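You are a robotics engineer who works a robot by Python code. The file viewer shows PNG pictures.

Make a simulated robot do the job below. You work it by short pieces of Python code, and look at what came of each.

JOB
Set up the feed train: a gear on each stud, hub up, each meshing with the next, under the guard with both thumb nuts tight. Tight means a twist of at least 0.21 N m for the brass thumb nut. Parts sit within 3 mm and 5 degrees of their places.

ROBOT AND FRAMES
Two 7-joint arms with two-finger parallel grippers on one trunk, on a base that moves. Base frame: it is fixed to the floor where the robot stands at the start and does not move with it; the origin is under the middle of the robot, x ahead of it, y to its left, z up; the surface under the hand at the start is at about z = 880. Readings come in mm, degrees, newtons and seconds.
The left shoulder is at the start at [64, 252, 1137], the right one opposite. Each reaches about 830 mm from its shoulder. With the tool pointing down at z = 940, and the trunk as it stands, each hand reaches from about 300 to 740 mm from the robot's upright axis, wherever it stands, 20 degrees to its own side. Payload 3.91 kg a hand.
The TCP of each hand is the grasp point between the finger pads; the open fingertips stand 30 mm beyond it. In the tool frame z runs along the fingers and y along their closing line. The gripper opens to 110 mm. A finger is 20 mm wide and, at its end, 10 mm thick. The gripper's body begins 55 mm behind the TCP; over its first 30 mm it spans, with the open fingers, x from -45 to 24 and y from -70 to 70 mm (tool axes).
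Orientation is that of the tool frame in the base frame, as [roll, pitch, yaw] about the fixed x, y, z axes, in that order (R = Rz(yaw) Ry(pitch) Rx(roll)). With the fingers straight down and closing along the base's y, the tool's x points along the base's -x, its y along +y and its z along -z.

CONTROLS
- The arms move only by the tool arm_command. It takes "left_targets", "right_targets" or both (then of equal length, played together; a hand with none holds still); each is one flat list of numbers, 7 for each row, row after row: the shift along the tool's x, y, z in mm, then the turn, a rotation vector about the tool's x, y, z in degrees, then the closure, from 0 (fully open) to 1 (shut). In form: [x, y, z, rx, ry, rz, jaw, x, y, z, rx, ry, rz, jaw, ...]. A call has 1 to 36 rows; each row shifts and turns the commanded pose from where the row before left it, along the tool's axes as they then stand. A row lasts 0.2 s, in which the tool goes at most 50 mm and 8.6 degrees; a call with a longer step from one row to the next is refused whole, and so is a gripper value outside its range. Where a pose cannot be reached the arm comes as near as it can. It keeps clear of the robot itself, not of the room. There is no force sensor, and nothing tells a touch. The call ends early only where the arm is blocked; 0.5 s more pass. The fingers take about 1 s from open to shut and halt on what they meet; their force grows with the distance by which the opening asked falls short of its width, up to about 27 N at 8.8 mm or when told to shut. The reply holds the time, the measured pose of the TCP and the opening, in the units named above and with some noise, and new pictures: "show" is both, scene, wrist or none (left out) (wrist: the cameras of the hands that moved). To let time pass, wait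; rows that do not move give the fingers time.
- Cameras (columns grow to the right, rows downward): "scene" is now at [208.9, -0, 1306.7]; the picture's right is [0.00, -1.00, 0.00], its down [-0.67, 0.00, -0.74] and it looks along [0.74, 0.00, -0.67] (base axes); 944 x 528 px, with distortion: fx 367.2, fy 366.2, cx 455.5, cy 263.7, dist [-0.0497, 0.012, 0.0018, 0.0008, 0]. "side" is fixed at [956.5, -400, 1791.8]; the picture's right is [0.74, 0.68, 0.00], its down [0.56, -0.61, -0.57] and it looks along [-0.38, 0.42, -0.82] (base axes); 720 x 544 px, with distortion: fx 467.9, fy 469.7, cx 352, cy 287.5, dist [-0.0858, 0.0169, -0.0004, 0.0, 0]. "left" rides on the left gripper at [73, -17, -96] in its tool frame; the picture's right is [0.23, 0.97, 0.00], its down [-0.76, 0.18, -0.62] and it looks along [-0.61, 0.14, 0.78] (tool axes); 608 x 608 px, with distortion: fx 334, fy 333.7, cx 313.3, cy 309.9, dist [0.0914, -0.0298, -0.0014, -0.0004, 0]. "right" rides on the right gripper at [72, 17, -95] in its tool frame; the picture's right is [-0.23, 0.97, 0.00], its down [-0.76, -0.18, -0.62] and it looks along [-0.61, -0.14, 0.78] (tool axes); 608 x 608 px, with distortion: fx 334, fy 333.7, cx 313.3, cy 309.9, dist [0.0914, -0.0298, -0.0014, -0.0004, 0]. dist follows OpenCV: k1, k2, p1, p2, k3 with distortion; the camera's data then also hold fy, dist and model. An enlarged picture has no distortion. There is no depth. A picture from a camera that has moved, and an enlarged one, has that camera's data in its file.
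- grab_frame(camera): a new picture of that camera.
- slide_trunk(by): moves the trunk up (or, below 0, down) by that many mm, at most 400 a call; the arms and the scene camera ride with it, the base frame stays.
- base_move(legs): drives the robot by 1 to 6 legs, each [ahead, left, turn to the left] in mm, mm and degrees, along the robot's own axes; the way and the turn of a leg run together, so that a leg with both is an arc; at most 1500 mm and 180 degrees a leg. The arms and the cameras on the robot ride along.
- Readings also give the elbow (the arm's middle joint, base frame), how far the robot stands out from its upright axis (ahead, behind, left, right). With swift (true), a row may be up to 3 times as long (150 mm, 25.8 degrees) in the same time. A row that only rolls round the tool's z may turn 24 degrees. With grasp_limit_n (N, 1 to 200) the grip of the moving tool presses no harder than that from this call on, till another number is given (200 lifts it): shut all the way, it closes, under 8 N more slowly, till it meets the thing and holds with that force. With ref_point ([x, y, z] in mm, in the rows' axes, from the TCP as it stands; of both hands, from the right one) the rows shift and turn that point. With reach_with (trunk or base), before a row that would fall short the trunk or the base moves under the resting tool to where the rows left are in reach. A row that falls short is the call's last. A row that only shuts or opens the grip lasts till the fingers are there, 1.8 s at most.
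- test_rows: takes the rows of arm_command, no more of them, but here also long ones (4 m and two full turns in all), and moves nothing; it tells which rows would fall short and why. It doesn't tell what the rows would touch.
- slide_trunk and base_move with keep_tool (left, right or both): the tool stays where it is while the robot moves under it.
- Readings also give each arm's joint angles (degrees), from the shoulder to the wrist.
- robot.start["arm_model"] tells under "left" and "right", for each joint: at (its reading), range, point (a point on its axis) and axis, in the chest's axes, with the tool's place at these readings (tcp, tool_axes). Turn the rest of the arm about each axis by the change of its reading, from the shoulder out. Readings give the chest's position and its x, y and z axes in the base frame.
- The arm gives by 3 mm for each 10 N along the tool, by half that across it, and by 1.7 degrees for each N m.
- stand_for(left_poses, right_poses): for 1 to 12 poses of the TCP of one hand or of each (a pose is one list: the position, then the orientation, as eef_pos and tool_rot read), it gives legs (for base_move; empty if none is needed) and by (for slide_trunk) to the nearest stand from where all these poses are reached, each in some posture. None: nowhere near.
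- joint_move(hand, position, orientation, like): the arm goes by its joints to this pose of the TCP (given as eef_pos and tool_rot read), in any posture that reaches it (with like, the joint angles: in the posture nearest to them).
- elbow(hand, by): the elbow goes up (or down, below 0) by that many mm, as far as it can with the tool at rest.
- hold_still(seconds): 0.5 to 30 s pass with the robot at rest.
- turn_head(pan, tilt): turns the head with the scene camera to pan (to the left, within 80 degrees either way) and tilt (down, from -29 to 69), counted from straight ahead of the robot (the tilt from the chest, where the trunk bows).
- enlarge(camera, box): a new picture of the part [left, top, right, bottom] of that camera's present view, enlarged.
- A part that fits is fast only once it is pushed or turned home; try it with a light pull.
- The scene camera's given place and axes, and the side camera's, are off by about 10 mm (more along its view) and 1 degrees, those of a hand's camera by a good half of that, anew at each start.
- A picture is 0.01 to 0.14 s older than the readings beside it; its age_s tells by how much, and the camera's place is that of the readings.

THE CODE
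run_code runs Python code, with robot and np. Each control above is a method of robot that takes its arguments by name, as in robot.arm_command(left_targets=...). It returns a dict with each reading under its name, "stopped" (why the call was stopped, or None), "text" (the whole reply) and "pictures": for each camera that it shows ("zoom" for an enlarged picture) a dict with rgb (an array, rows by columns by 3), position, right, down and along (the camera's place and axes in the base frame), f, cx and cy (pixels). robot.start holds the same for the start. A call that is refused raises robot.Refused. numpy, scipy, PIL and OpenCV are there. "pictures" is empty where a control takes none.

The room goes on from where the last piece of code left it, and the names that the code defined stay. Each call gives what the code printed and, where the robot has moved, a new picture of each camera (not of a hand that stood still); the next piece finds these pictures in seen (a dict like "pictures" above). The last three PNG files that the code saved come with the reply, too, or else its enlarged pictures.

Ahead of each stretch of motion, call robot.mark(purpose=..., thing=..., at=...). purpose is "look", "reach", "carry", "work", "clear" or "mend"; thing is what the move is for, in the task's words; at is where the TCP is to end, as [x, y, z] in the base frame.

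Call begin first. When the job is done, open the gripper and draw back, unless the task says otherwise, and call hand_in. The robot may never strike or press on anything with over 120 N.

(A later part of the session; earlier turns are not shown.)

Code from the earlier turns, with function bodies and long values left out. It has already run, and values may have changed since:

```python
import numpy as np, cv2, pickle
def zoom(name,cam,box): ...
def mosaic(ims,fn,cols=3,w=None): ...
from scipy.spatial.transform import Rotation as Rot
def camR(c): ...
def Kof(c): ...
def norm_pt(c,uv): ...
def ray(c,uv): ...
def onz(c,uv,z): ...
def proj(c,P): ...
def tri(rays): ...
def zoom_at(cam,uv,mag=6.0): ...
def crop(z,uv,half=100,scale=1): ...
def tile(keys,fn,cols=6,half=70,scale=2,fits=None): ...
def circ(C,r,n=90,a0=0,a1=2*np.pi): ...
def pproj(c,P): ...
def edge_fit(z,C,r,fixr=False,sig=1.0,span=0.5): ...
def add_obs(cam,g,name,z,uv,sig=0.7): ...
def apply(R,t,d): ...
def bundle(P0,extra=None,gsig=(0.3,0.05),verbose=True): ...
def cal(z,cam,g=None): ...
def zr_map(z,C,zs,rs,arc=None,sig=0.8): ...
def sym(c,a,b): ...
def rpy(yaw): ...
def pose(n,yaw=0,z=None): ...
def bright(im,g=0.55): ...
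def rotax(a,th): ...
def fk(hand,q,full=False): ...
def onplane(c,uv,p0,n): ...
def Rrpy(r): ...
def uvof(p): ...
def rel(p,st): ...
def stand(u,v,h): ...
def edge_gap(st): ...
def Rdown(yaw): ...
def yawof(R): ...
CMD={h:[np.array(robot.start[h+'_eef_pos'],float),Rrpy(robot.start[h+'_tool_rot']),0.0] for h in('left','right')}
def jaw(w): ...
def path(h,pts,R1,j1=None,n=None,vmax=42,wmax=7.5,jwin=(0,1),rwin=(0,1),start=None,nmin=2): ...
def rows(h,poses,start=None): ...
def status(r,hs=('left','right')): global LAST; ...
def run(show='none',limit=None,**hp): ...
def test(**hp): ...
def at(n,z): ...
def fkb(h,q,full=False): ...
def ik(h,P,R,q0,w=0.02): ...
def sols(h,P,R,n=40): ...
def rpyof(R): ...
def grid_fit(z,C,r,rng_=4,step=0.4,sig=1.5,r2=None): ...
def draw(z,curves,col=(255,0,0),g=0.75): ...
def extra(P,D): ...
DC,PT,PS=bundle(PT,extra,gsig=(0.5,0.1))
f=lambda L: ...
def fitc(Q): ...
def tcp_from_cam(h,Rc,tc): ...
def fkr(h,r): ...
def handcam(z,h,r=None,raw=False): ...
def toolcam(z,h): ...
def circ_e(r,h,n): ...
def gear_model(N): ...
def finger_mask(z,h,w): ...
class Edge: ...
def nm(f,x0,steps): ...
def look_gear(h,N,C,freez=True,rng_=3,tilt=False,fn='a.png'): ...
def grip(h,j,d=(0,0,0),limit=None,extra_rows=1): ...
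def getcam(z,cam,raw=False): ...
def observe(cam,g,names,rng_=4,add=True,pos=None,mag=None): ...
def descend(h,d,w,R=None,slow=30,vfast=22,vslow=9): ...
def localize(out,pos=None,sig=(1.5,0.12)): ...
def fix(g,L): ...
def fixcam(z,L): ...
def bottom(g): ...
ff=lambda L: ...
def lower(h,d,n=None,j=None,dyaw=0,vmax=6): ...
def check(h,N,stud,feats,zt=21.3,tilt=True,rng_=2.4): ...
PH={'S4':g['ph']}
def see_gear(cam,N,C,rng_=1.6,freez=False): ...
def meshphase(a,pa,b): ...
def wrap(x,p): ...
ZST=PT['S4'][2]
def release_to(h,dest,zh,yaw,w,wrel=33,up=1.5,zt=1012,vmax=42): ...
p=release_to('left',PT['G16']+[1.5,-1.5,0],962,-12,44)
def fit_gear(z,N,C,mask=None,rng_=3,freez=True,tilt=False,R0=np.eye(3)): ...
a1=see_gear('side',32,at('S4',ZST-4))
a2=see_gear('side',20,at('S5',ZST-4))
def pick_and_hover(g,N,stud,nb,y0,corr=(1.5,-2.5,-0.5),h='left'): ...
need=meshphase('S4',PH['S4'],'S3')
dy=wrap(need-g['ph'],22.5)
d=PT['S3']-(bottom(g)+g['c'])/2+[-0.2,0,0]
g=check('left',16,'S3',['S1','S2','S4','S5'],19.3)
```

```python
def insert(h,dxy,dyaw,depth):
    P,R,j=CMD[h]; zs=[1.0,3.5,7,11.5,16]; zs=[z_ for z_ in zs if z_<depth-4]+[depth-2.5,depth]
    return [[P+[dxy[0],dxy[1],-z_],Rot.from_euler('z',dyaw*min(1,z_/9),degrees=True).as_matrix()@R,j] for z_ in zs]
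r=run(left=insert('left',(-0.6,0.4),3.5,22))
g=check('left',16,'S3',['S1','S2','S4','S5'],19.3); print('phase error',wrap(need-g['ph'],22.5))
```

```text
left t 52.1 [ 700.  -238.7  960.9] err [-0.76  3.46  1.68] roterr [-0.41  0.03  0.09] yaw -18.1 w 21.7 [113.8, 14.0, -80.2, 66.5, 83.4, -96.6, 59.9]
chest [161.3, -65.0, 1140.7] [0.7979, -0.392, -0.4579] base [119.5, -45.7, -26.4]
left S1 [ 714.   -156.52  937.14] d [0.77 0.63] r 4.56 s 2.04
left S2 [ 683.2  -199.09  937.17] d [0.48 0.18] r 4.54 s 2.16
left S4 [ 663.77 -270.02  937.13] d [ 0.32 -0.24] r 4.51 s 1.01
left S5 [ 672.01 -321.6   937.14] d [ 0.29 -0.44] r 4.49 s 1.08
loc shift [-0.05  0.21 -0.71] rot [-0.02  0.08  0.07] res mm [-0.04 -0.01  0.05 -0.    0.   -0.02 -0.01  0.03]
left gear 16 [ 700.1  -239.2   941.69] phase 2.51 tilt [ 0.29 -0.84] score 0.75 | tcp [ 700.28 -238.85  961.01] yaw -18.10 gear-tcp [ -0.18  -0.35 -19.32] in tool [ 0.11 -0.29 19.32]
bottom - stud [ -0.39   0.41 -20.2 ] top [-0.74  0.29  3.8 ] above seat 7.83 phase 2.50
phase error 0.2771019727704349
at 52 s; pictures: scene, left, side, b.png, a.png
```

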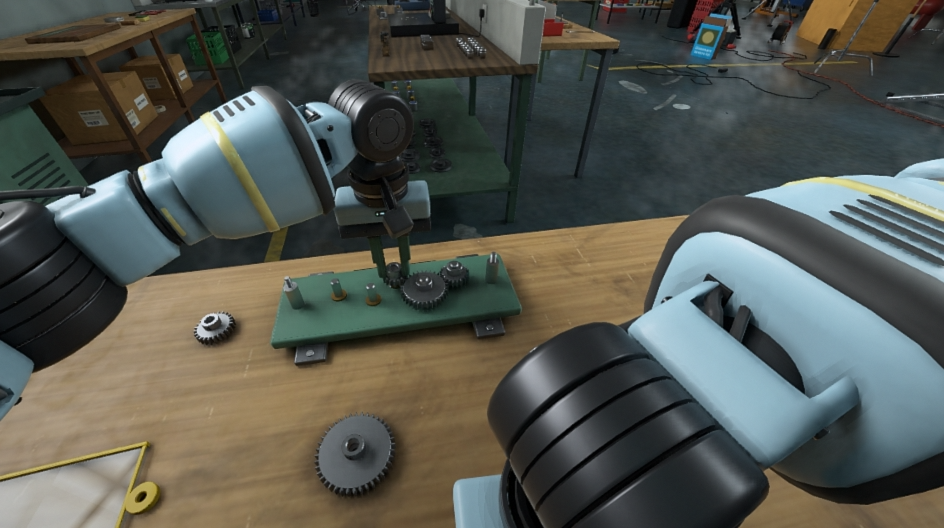

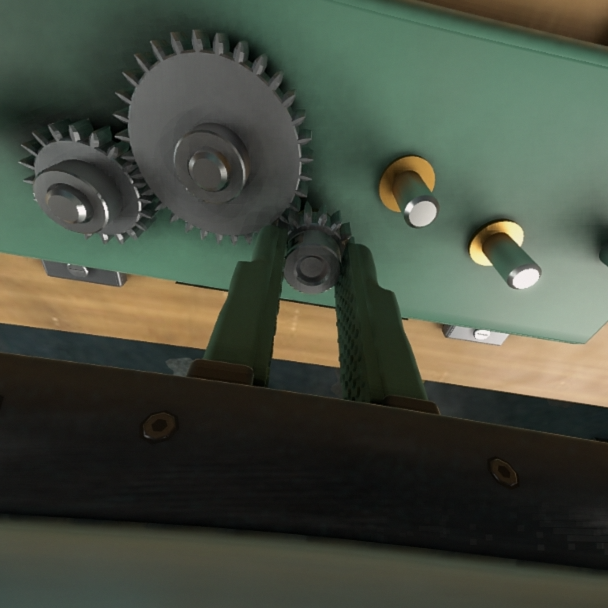

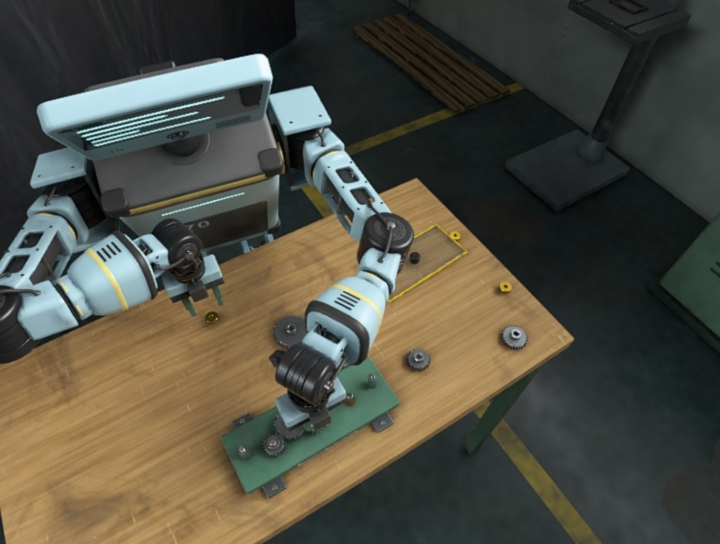

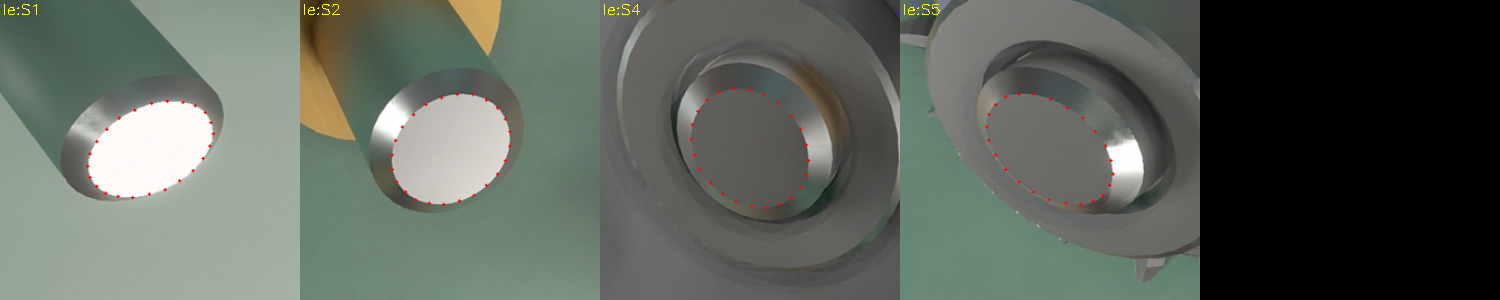

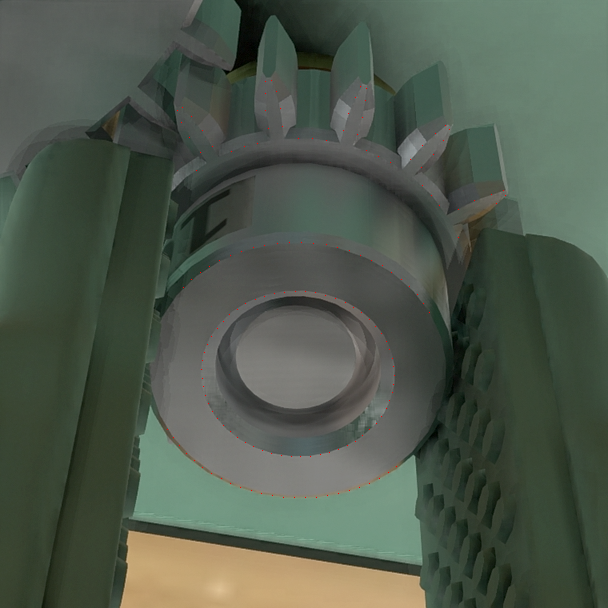

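```python
r=run(left=lower('left',[0.3,-0.2,-8.3],vmax=4))
g=check('left',16,'S3',['S1','S2','S4','S5'],19.3)
assert g['c'][2]-(ZST-4)<1.5
p=release_to('left',PT['G28']+[2,-3.5,0],961,-5,44); test(left=p+[[at('G28',922),Rdown(-5),0.7]]); print(len(p))
robot.mark(purpose='reach',thing='gear 28',at=[float(x) for x in at('G28',924)])
r=run(left=p)
g=look_gear('left',28,PT['G28'],rng_=4)
a1=see_gear('side',16,at('S3',ZST-4)); a2=see_gear('scene',16,at('S3',ZST-4),2.4); mosaic([a1[2],a2[2]],'c.png',2)
```

```text
left t 53.0 [ 699.5 -238.4  952.8] err [-1.56  3.96  1.88] roterr [-0.44 -0.07  0.09] yaw -18.1 w 21.7 [113.2, 13.9, -80.3, 66.4, 82.9, -96.1, 59.9]
chest [161.0, -64.7, 1140.8] [0.7982, -0.3921, -0.4574] base [119.5, -45.6, -26.4]
left S1 [ 712.17 -157.33  937.14] d [-1.05 -0.18] r 4.49 s 1.99
left S2 [ 681.85 -199.24  937.17] d [-0.87  0.02] r 4.48 s 2.23
left S4 [ 662.72 -269.33  937.13] d [-0.73  0.46] r 4.45 s 1.02
left S5 [ 670.93 -320.4   937.14] d [-0.78  0.76] r 4.45 s 1.04
loc shift [ 0.55 -0.2   0.62] rot [ 0.    0.02 -0.01] res mm [-0.01  0.    0.02  0.   -0.01 -0.01  0.01  0.01]
left gear 16 [ 699.1  -239.15  934.38] phase 20.58 tilt [ 0.06 -0.44] score 0.61 | tcp [ 699.59 -238.61  953.22] yaw -18.07 gear-tcp [ -0.49  -0.54 -18.84] in tool [ 0.36 -0.55 18.84]
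bottom - stud [ -0.89   0.12 -26.16] top [-1.07  0.09 -2.16] above seat 1.87 phase 20.56
Traceback (most recent call last):
  File "code54", line 4, in <module>
    assert g['c'][2]-(ZST-4)<1.5
           ^^^^^^^^^^^^^^^^^^^^^
AssertionError
at 53 s; pictures: scene, left, side, b.png, a.png
```

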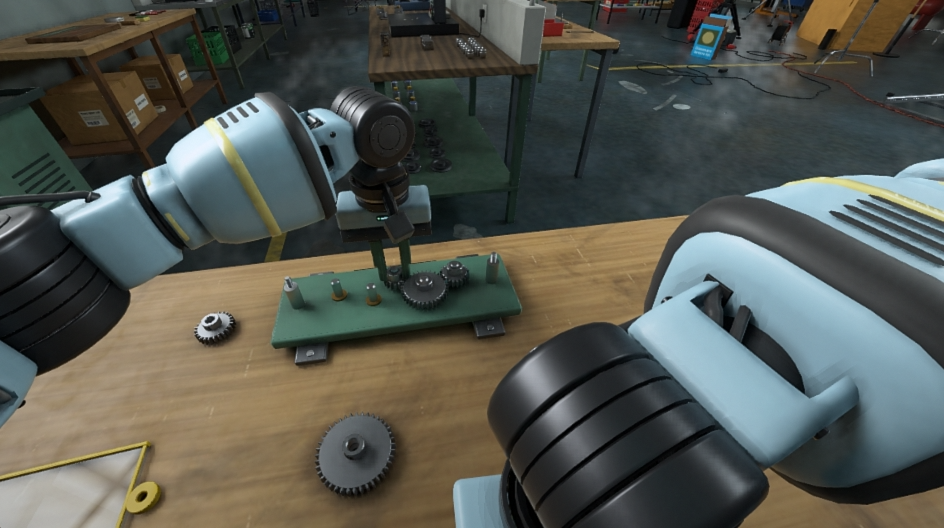

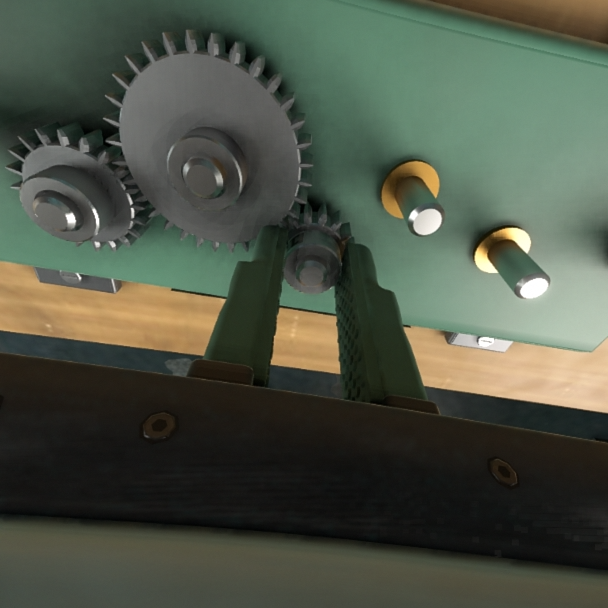

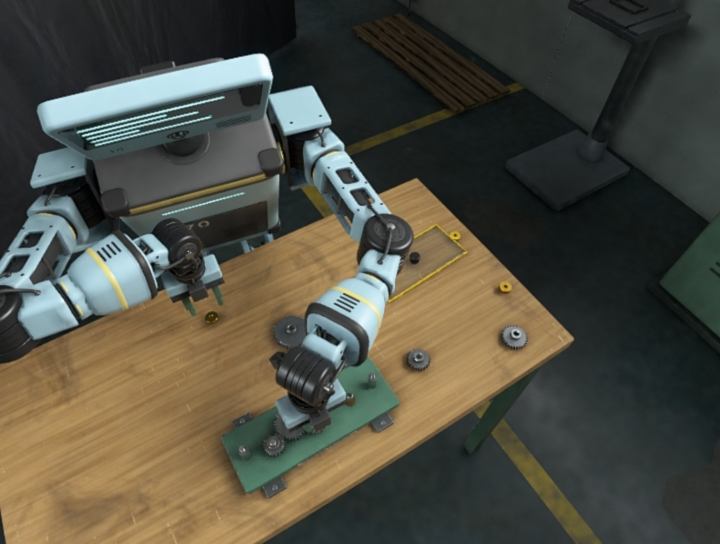

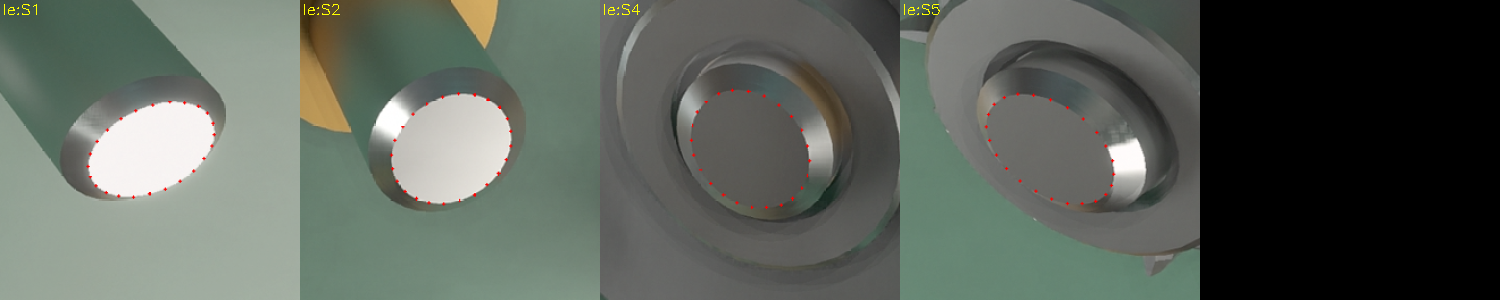

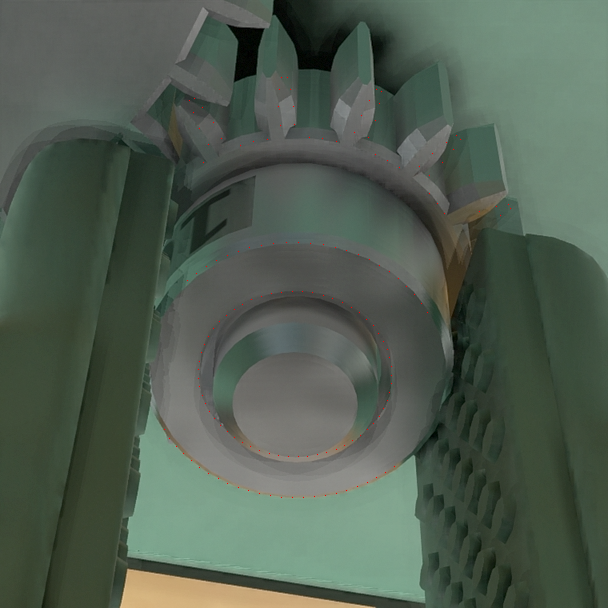

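```python
p=release_to('left',PT['G28']+[2,-3.5,0],961,-5,44,up=0); test(left=p+[[at('G28',922),Rdown(-5),0.7]]); print(len(p))
robot.mark(purpose='reach',thing='gear 28',at=[float(x) for x in at('G28',924)])
r=run(left=p)
g=look_gear('left',28,PT['G28'],rng_=4)
a1=see_gear('side',16,at('S3',ZST-4)); a2=see_gear('scene',16,at('S3',ZST-4),2.4); mosaic([a1[2],a2[2]],'c.png',2)
```

```text
every row is in reach
19
left t 57.5 [873.1 206.4 959.4] err [-5.1   3.79 -1.6 ] roterr [-0.3   0.03  0.2 ] yaw -4.8 w 44.9 [112.6, 58.8, -77.7, 58.1, 83.9, -95.8, 20.1]
chest [161.5, -64.8, 1140.5] [0.7978, -0.3919, -0.4581] base [119.5, -45.6, -26.4]
left gear 28 [875.42 205.66 904.28] phase 9.67 tilt [0 0] score 1.04 | tcp [873.53 206.12 959.52] yaw -4.81 gear-tcp [  1.89  -0.46 -55.25] in tool [-1.94 -0.03 55.25]
side 16 [ 700.6  -239.35  933.13] d [-0.13  0.13  0.  ] phase 1.98 score 0.85
scene 16 [ 700.48 -239.36  933.13] d [-0.25  0.12  0.  ] phase 2.07 score 0.95
at 57 s; pictures: scene, left, side, a.png, c.png
```

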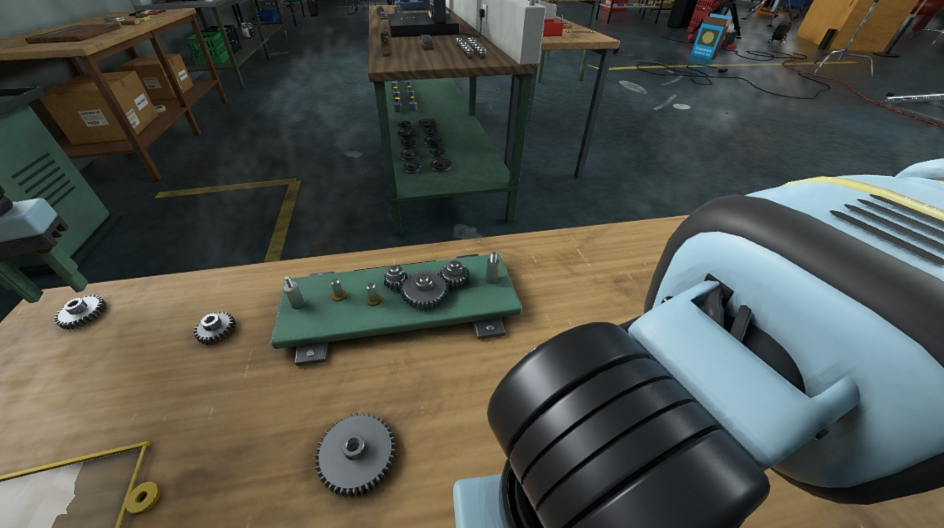

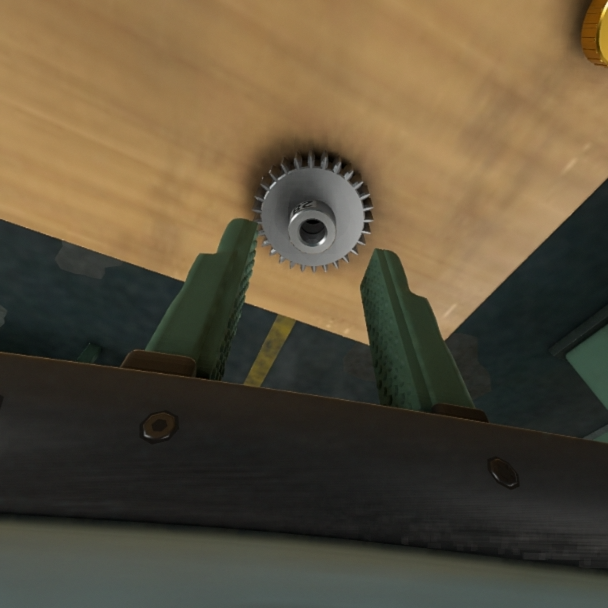

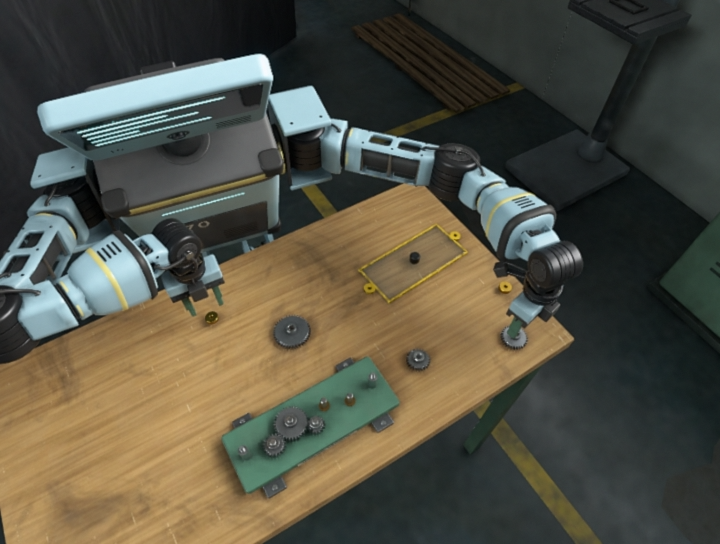

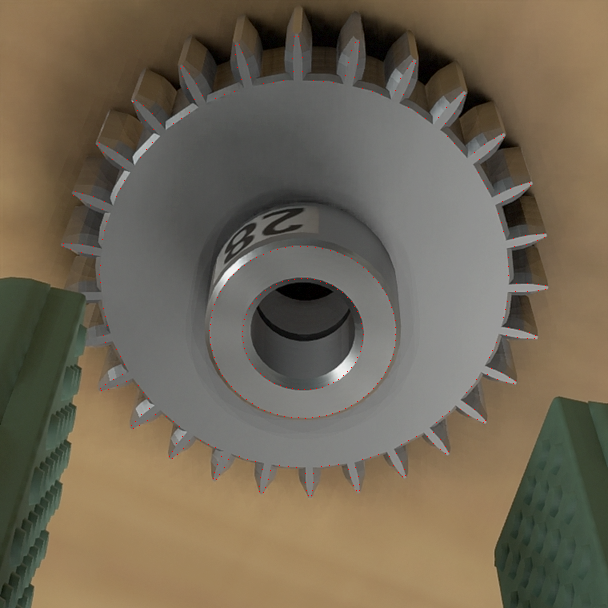

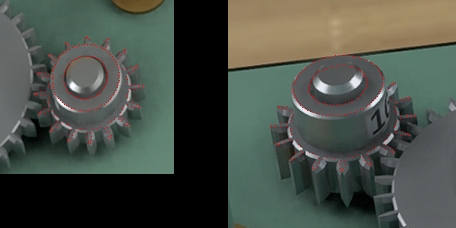

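```python
PH['S3']=2.03
d=g['c']-g['tcp']+[0.2,0,20.5]
r=run(left=descend('left',d,38,vfast=14))
g=look_gear('left',28,g['c'],rng_=3)
```

```text
left t 59.0 [877.1 204.2 926.6] err [-3.19  2.04  0.35] roterr [-0.29  0.13  0.2 ] yaw -4.8 w 38.0 [109.0, 57.8, -77.5, 56.4, 83.7, -92.1, 19.3]
chest [161.4, -64.8, 1140.5] [0.7978, -0.392, -0.458] base [119.5, -45.6, -26.4]
left gear 28 [875.15 205.05 904.26] phase 9.62 tilt [0 0] score 1.03 | tcp [877.28 204.53 926.63] yaw -4.82 gear-tcp [ -2.13   0.52 -22.36] in tool [ 2.14  0.44 22.37]
at 59 s; pictures: scene, left, side, a.png
```

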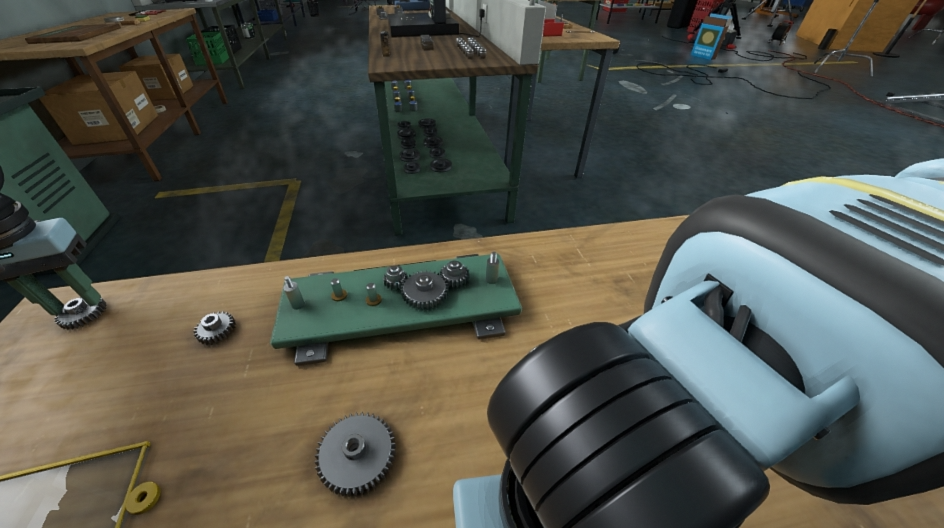

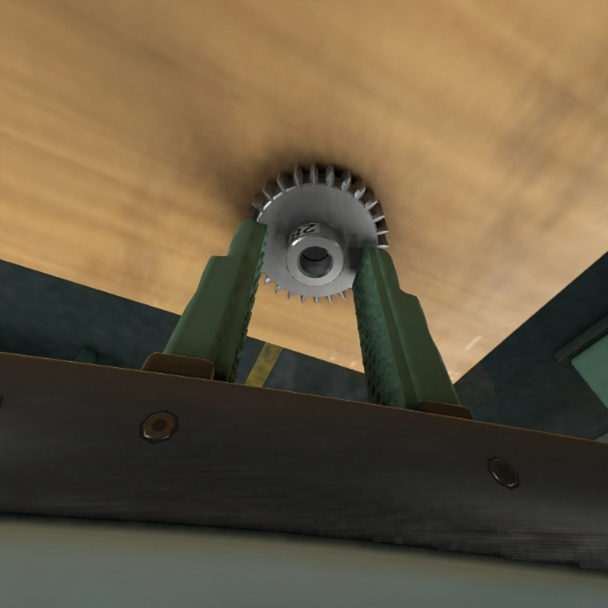

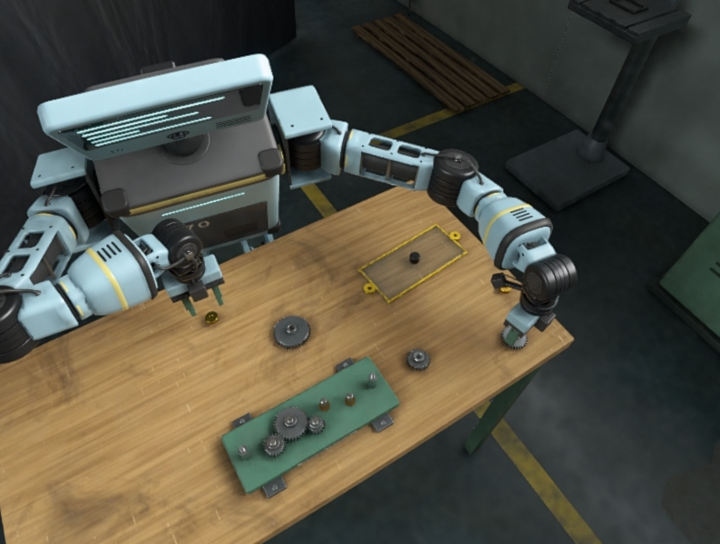

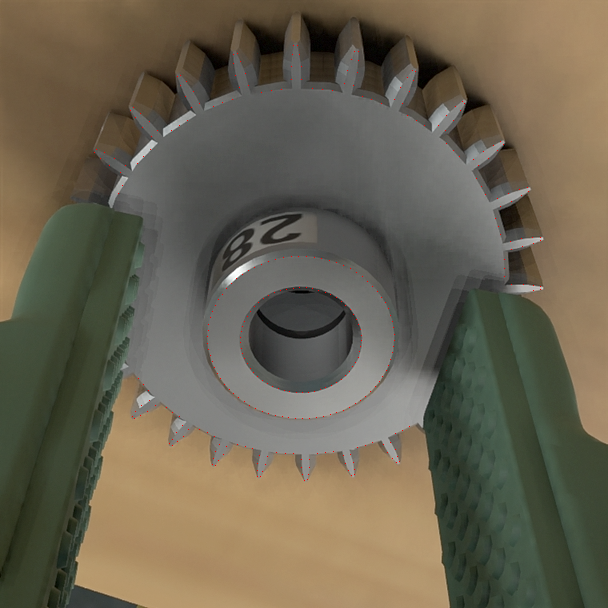

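```python
def pick_and_hover(g,N,stud,nb,y0,corr=(2.0,-3.0,-0.5),h='left',zt=20.5):
    e=g['c']-g['tcp']; P,R,j=CMD[h]; dz=min(0,e[2]+zt); P1=P+[e[0]*0.8,e[1]*0.8,dz]
    r=run(**{h:[[P1,R,j+0.04],[P1,R,1.0],[P1,R,1.0]]})
    assert 18<r[h+'_width']<26
    need=meshphase(nb,PH[nb],stud); off=g['ph']-yawof(g['R']); yaw=y0+wrap(need-off-y0,360/N)
    tg=at(stud,ZST+10+24-e[2]+dz)+corr; P=CMD[h][0]
    p=path(h,[[P[0],P[1],1022],[tg[0],tg[1],1022],tg],Rdown(yaw),vmax=42,rwin=(0.12,0.85)); print('yaw',yaw,'off',off%(360/N),len(p))
    robot.mark(purpose='carry',thing='gear %d'%N,at=[float(x) for x in at(stud,ZST+17)])
    return run(**{h:p+[p[-1]]})
r=pick_and_hover(g,28,'S2','S3',-18)
g=check('left',28,'S2',['PL','S4','S5'],20.5,rng_=3.6); print('off',(g['ph']-yawof(g['R']))%(360/28))
```

```text
left t 59.9 [876.8 206.2 925. ] err [-1.78  3.62  0.61] roterr [-0.3   0.03  0.2 ] yaw -4.8 w 22.5 [108.7, 58.2, -77.5, 57.0, 83.7, -91.9, 19.6]
chest [161.2, -64.8, 1140.5] [0.798, -0.3919, -0.4579] base [119.5, -45.6, -26.4]
yaw -22.693847973002427 off 1.5824325072371135 16
left t 63.5 [ 683.9 -201.5  990.6] err [-0.82  0.76 -0.53] roterr [0.04 0.09 0.19] yaw -22.5 w 22.5 [114.3, 21.2, -78.1, 78.5, 85.5, -100.3, 60.3]
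chest [160.6, -63.7, 1144.9] [0.8008, -0.3935, -0.4515] base [119.5, -45.6, -26.4]
left PL [ 721.92 -100.95  959.2 ] d [-0.08 -0.63] r 3.00 s 2.02
left S4 [ 663.19 -270.41  937.13] d [-0.26 -0.62] r 4.47 s 1.01
left S5 [ 671.39 -321.54  937.14] d [-0.33 -0.38] r 4.46 s 1.08
loc shift [0.21 0.93 0.04] rot [0.01 0.08 0.07] res mm [-0.01 -0.01  0.04 -0.01 -0.03  0.02]
left gear 28 [ 683.09 -201.15  969.93] phase 4.85 tilt [ 0.36 -0.21] score 0.87 | tcp [ 683.83 -201.27  991.01] yaw -22.51 gear-tcp [ -0.74   0.12 -21.07] in tool [ 0.7  -0.19 21.07]
bottom - stud [ 0.65 -1.    8.82] top [ 0.57 -1.15 32.82] above seat 36.87 phase 4.85
off 1.648566661249106
at 64 s; pictures: scene, left, side, b.png, a.png
```

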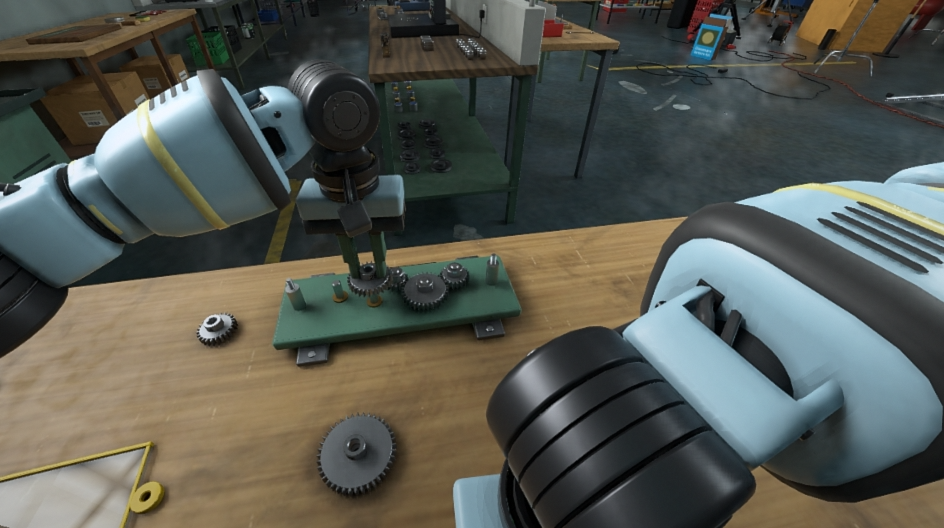

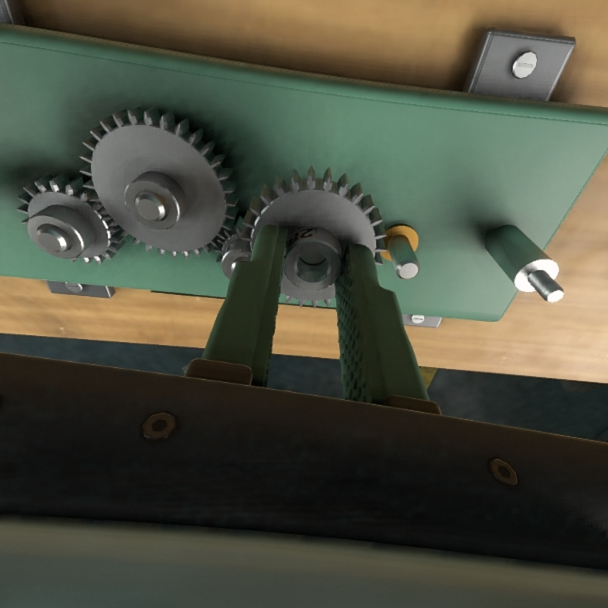

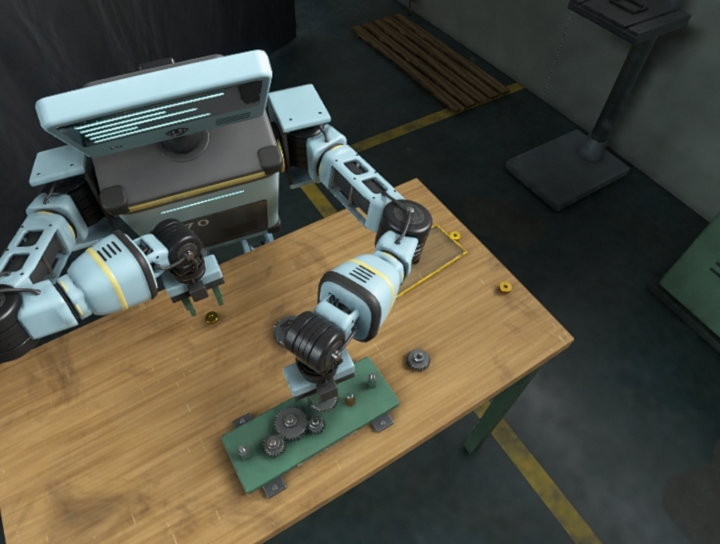

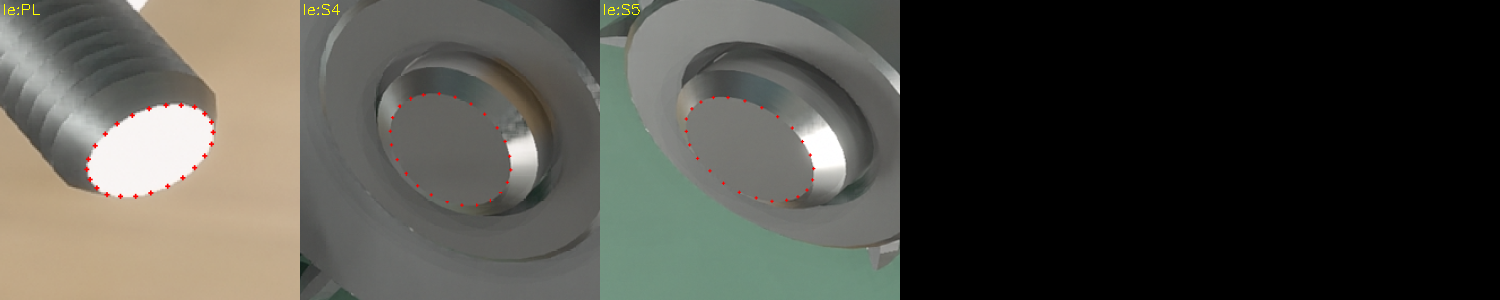

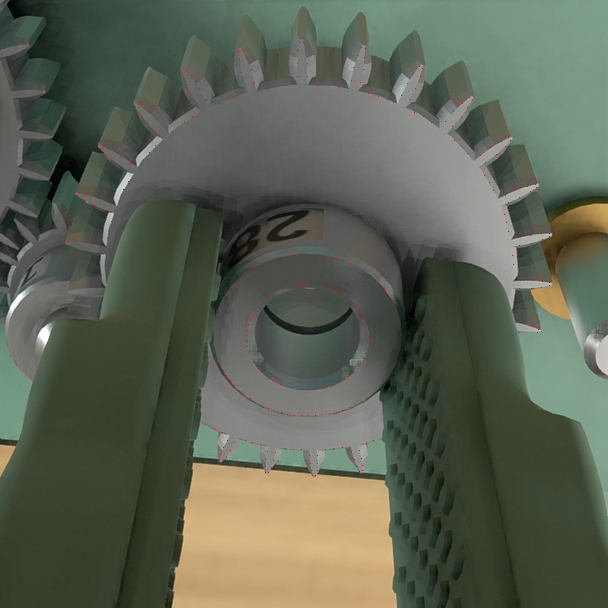

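```python
def place(g,N,stud,nb,feats,h='left'):
    need=meshphase(nb,PH[nb],stud); pitch=360/N; zt=(g['tcp']-g['c'])[2]
    dy=wrap(need-g['ph'],pitch); d=PT[stud]-(bottom(g)+g['c'])/2; d[2]=ZST+2-bottom(g)[2]; print(d,dy); assert abs(dy)<1.5 and np.abs(d[:2]).max()<4
    run(**{h:lower(h,d*[0.8,0.8,1],dyaw=dy)})
    g=check(h,N,stud,feats,zt); dy=wrap(need-g['ph'],pitch); d=PT[stud]-(bottom(g)+g['c'])/2; print('->',d,dy); assert abs(dy)<1.5 and np.abs(d[:2]).max()<1.6
    run(**{h:insert(h,d[:2]*0.8,dy*0.8,g['c'][2]-(ZST-4)-8)})
    return check(h,N,stud,feats,zt)
g=place(g,28,'S2','S3',['PL','S4','S5'])
```

```text
[-0.61  1.08 -6.87] -0.2491276151967048
left t 64.5 [ 683.3 -200.   984.2] err [-0.93  1.4  -0.06] roterr [0.13 0.05 0.44] yaw -22.5 w 22.5 [115.1, 21.6, -79.6, 79.1, 86.4, -99.1, 60.6]
chest [159.7, -64.4, 1143.3] [0.7991, -0.3926, -0.4552] base [119.5, -45.6, -26.4]
left PL [ 722.44 -100.41  959.2 ] d [ 0.44 -0.08] r 3.01 s 2.01
left S4 [ 663.43 -270.04  937.13] d [-0.01 -0.25] r 4.47 s 1.03
left S5 [ 671.6  -321.13  937.14] d [-0.12  0.03] r 4.46 s 1.07
loc shift [-0.02  0.64 -0.08] rot [0.01 0.11 0.12] res mm [-0.01 -0.01  0.05 -0.01 -0.04  0.02]
left gear 28 [ 682.7  -199.83  963.6 ] phase 4.83 tilt [ 0.43 -0.31] score 0.82 | tcp [ 683.43 -199.97  984.67] yaw -22.55 gear-tcp [ -0.73   0.15 -21.07] in tool [ 0.71 -0.18 21.07]
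bottom - stud [ 0.05 -0.02  2.36] top [-0.07 -0.2  26.36] above seat 30.40 phase 4.85
-> [  0.01   0.11 -14.36] -0.24896775055746723
left t 66.2 [ 684.7 -198.4  962. ] err [0.46 2.91 0.14] roterr [-0.16  0.39  0.04] yaw -23.1 w 22.5 [112.9, 21.9, -80.1, 79.3, 85.0, -97.3, 59.8]
chest [159.2, -64.5, 1143.4] [0.7993, -0.3926, -0.4549] base [119.5, -45.6, -26.4]
left PL [723.39 -99.52 959.2 ] d [1.39 0.81] r 3.01 s 1.92
left S4 [ 664.52 -269.17  937.13] d [1.08 0.62] r 4.46 s 1.11
left S5 [ 672.72 -320.39  937.14] d [1.01 0.77] r 4.51 s 0.83
loc shift [-1.05 -0.44 -0.08] rot [-0.    0.07  0.06] res mm [-0.   -0.01  0.02 -0.01 -0.01  0.02]
left gear 28 [ 683.67 -198.63  941.28] phase 4.28 tilt [0.29 0.08] score 0.85 | tcp [ 684.56 -198.7   962.28] yaw -23.11 gear-tcp [ -0.89   0.07 -21.  ] in tool [ 0.74 -0.21 21.  ]
bottom - stud [ -0.17   0.15 -19.97] top [-0.14  0.03  4.03] above seat 8.07 phase 4.28
at 66 s; pictures: scene, left, side, b.png, a.png
```

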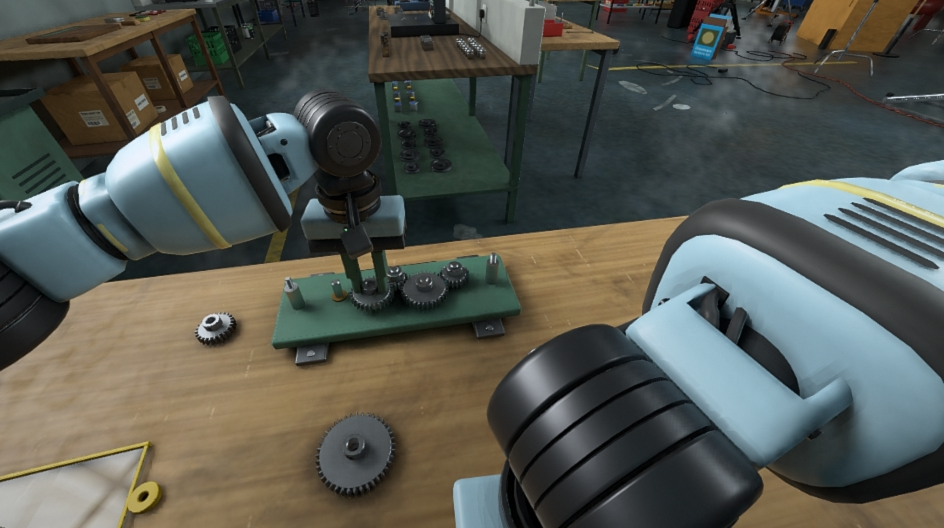

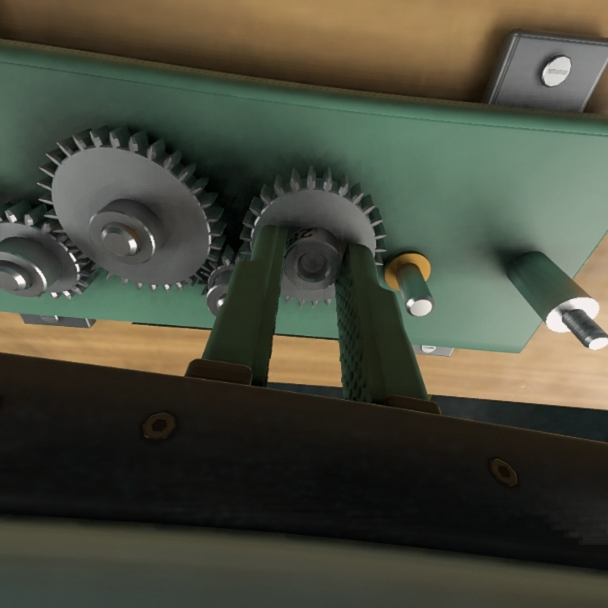

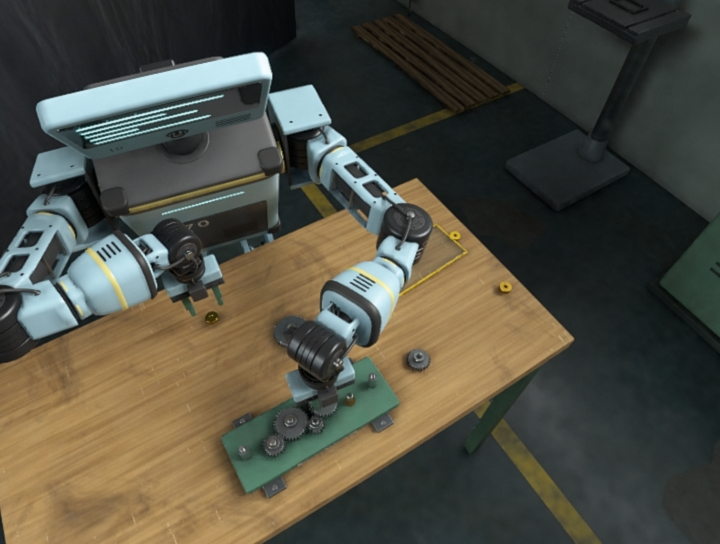

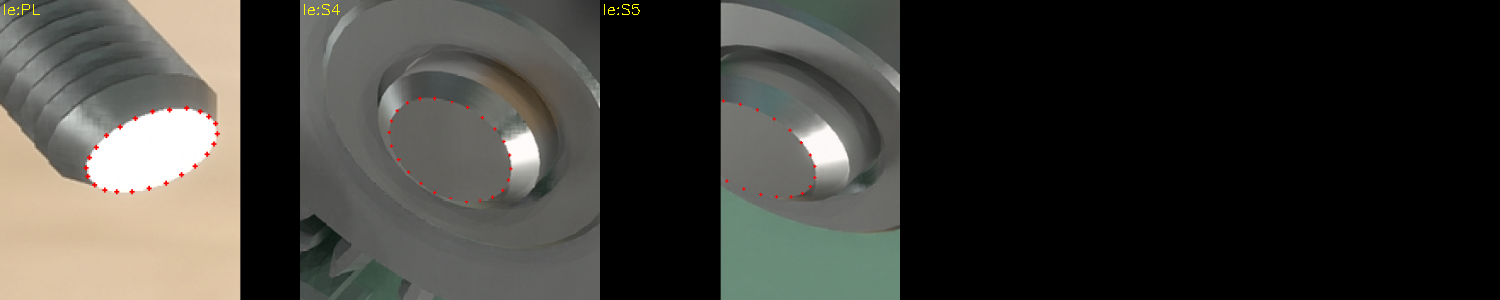

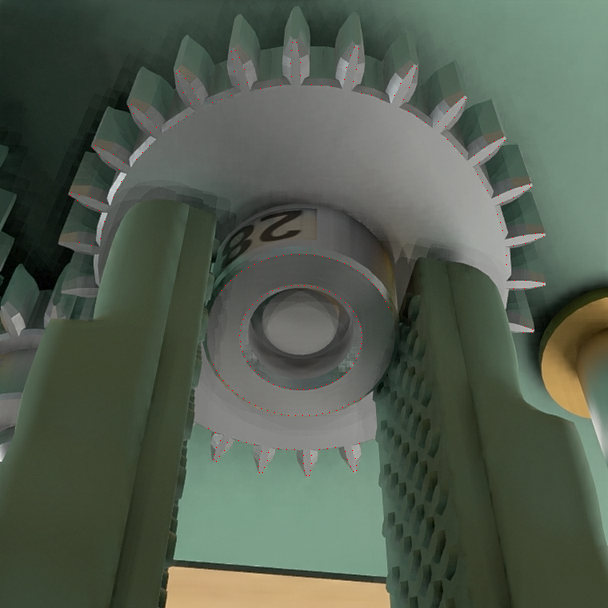

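```python
r=run(left=lower('left',[0.1,0,-8.6],vmax=4))
g=check('left',28,'S2',['S1','S4'],21.0)
assert g['c'][2]-(ZST-4)<2.0
p=release_to('left',PT['G24']+[2,-3,0],961,-18,44,up=0.3); print(len(p))
robot.mark(purpose='reach',thing='gear 24',at=[float(x) for x in at('G24',924)])
r=run(left=p+[p[-1]])
g=look_gear('left',24,PT['G24'],rng_=4)
a1=see_gear('side',28,at('S2',ZST-4)); a2=see_gear('scene',28,at('S2',ZST-4),2.4); mosaic([a1[2],a2[2]],'c.png',2)
```

```text
left t 67.3 [ 682.2 -200.3  955.2] err [-2.14  1.01  1.94] roterr [-0.24  0.21  0.04] yaw -23.1 w 22.5 [112.2, 22.1, -80.4, 79.7, 84.4, -96.6, 60.0]
chest [159.5, -64.5, 1143.3] [0.7992, -0.3926, -0.4551] base [119.6, -45.7, -26.4]
left S1 [ 712.6  -158.15  937.14] d [-0.63 -1.  ] r 4.53 s 2.10
left S4 [ 662.39 -270.93  937.13] d [-1.05 -1.14] r 4.47 s 1.08
loc shift [ 1.    1.   -0.27] rot [-0.   -0.02  0.11] res mm [ 0.   -0.02 -0.    0.02]
left gear 28 [ 681.58 -200.25  934.05] phase 4.23 tilt [ 0.12 -0.13] score 0.84 | tcp [ 682.36 -200.27  955.19] yaw -23.12 gear-tcp [ -0.78   0.02 -21.14] in tool [ 0.67 -0.19 21.15]
bottom - stud [ -0.09   0.08 -27.39] top [-0.14  0.03 -3.39] above seat 0.65 phase 4.33
13
left t 70.5 [751.5  17.1 960.5] err [-2.27  3.01 -0.5 ] roterr [-0.16  0.16  0.3 ] yaw -17.7 w 43.6 [109.4, 53.3, -77.2, 92.8, 86.1, -96.9, 47.3]
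chest [160.6, -64.0, 1145.4] [0.8012, -0.3937, -0.4507] base [119.5, -45.6, -26.4]
left gear 24 [750.43  17.59 904.45] phase 14.54 tilt [0 0] score 0.86 | tcp [751.75  16.75 960.6 ] yaw -17.69 gear-tcp [ -1.31   0.85 -56.14] in tool [ 1.45  0.62 56.14]
side 28 [ 682.73 -199.14  933.13] d [0.01 0.13 0.  ] phase 4.11 score 0.85
scene 28 [ 682.5  -199.05  933.13] d [-0.22  0.21  0.  ] phase 4.24 score 0.91
at 70 s; pictures: scene, left, side, b.png, a.png, c.png
```

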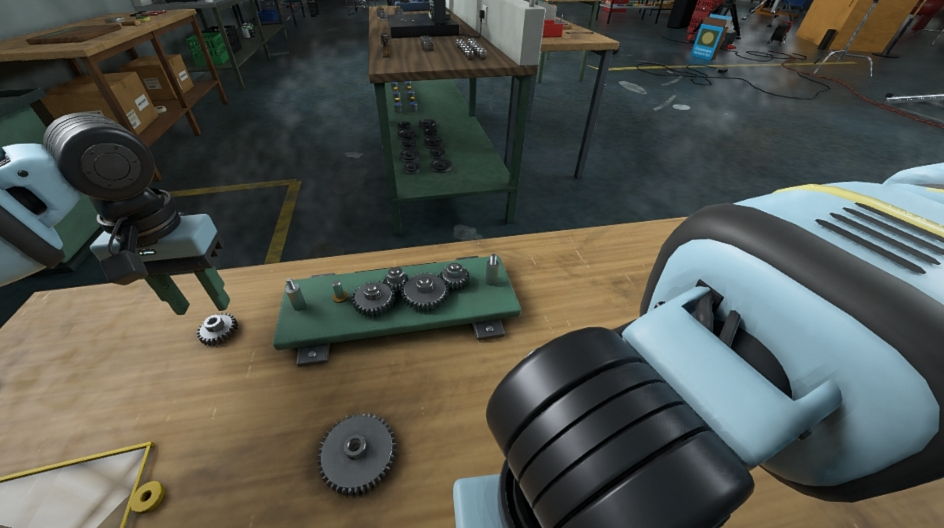

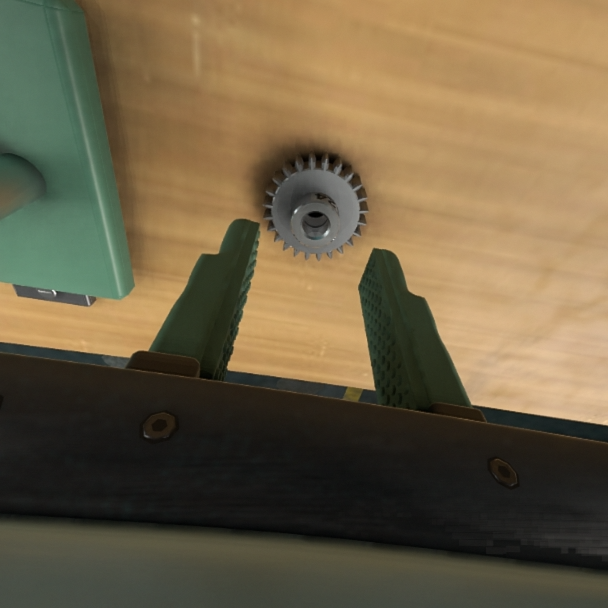

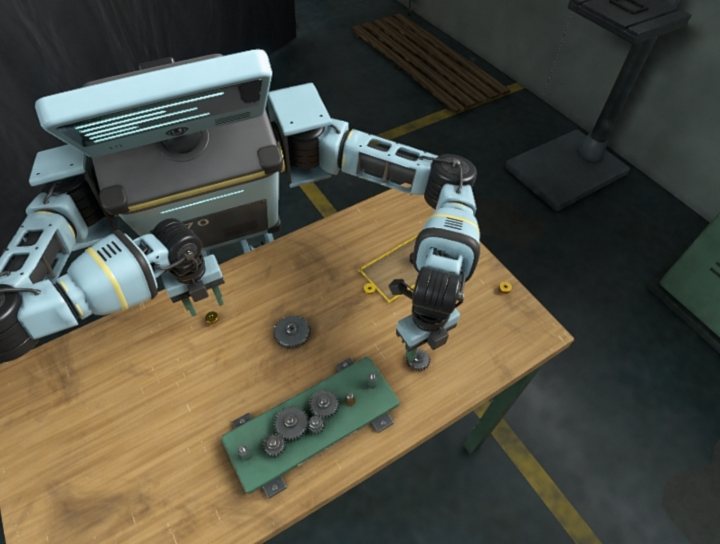

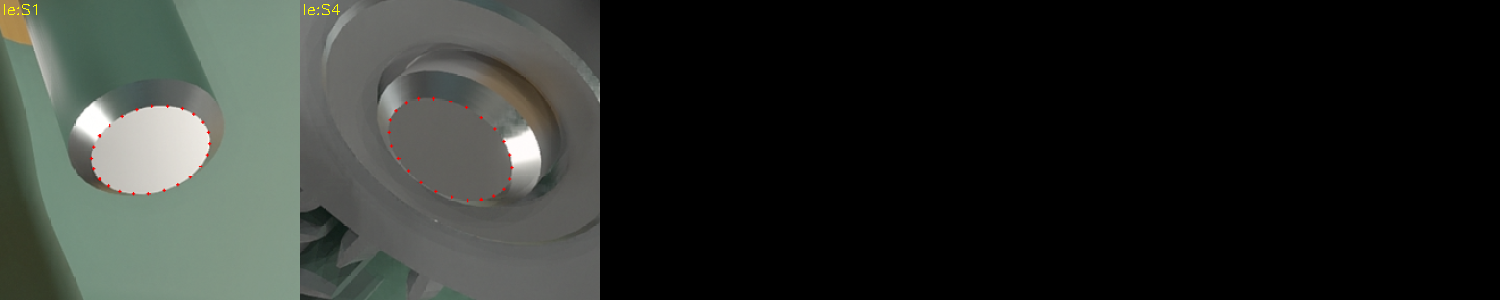

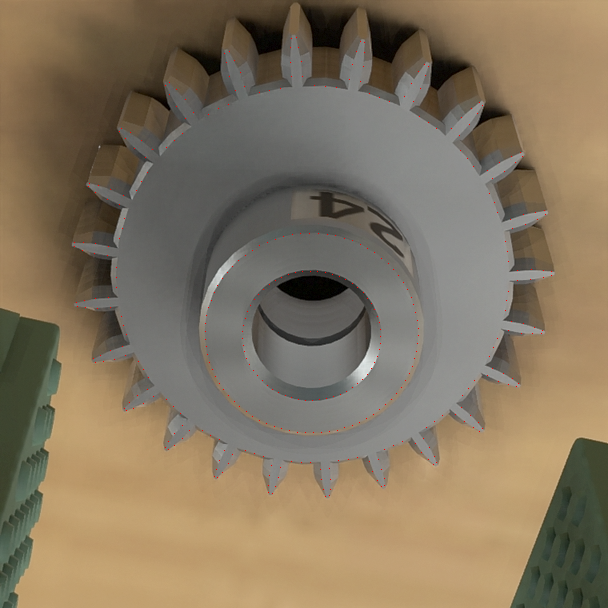

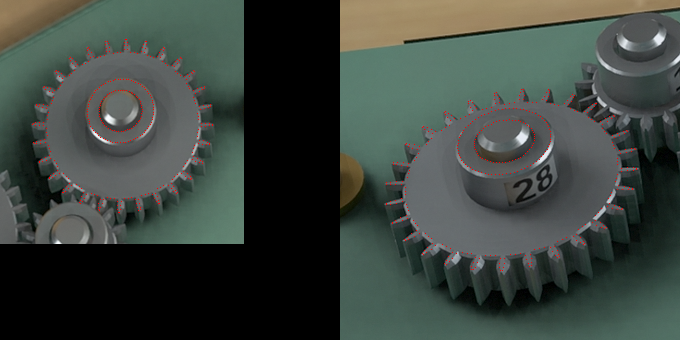

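```python
PH['S2']=4.18
d=g['c']-g['tcp']+[0.2,0,20.3]
r=run(left=descend('left',d,38,vfast=14))
g=look_gear('left',24,g['c'],rng_=3,fn='c.png')
assert g['s']>0.7 and np.abs((g['c']-g['tcp'])[:2]).max()<3
r=pick_and_hover(g,24,'S1','S2',-18,corr=(1.6,-2.0,0))
g=check('left',24,'S1',['PL','S2','S3','S4'],20.5,rng_=3.6); print('off',(g['ph']-yawof(g['R']))%(360/24))
```

```text
left t 71.8 [751.6  16.1 924.9] err [-1.06  1.17 -0.26] roterr [-0.13  0.25  0.4 ] yaw -17.6 w 37.9 [105.8, 53.5, -77.9, 93.0, 83.9, -93.3, 47.1]
chest [160.6, -64.1, 1145.4] [0.8012, -0.3936, -0.4507] base [119.5, -45.6, -26.4]
left gear 24 [749.52  16.21 906.2 ] phase 14.55 tilt [0 0] score 0.62 | tcp [751.6   16.03 925.27] yaw -17.57 gear-tcp [ -2.08   0.17 -19.08] in tool [ 2.   -0.39 19.08]
Traceback (most recent call last):
  File "code60", line 6, in <module>
    assert g['s']>0.7 and np.abs((g['c']-g['tcp'])[:2]).max()<3
           ^^^^^^^^^^^^^^^^^^^^^^^^^^^^^^^^^^^^^^^^^^^^^^^^^^^^
AssertionError
at 72 s; pictures: scene, left, side, c.png
```

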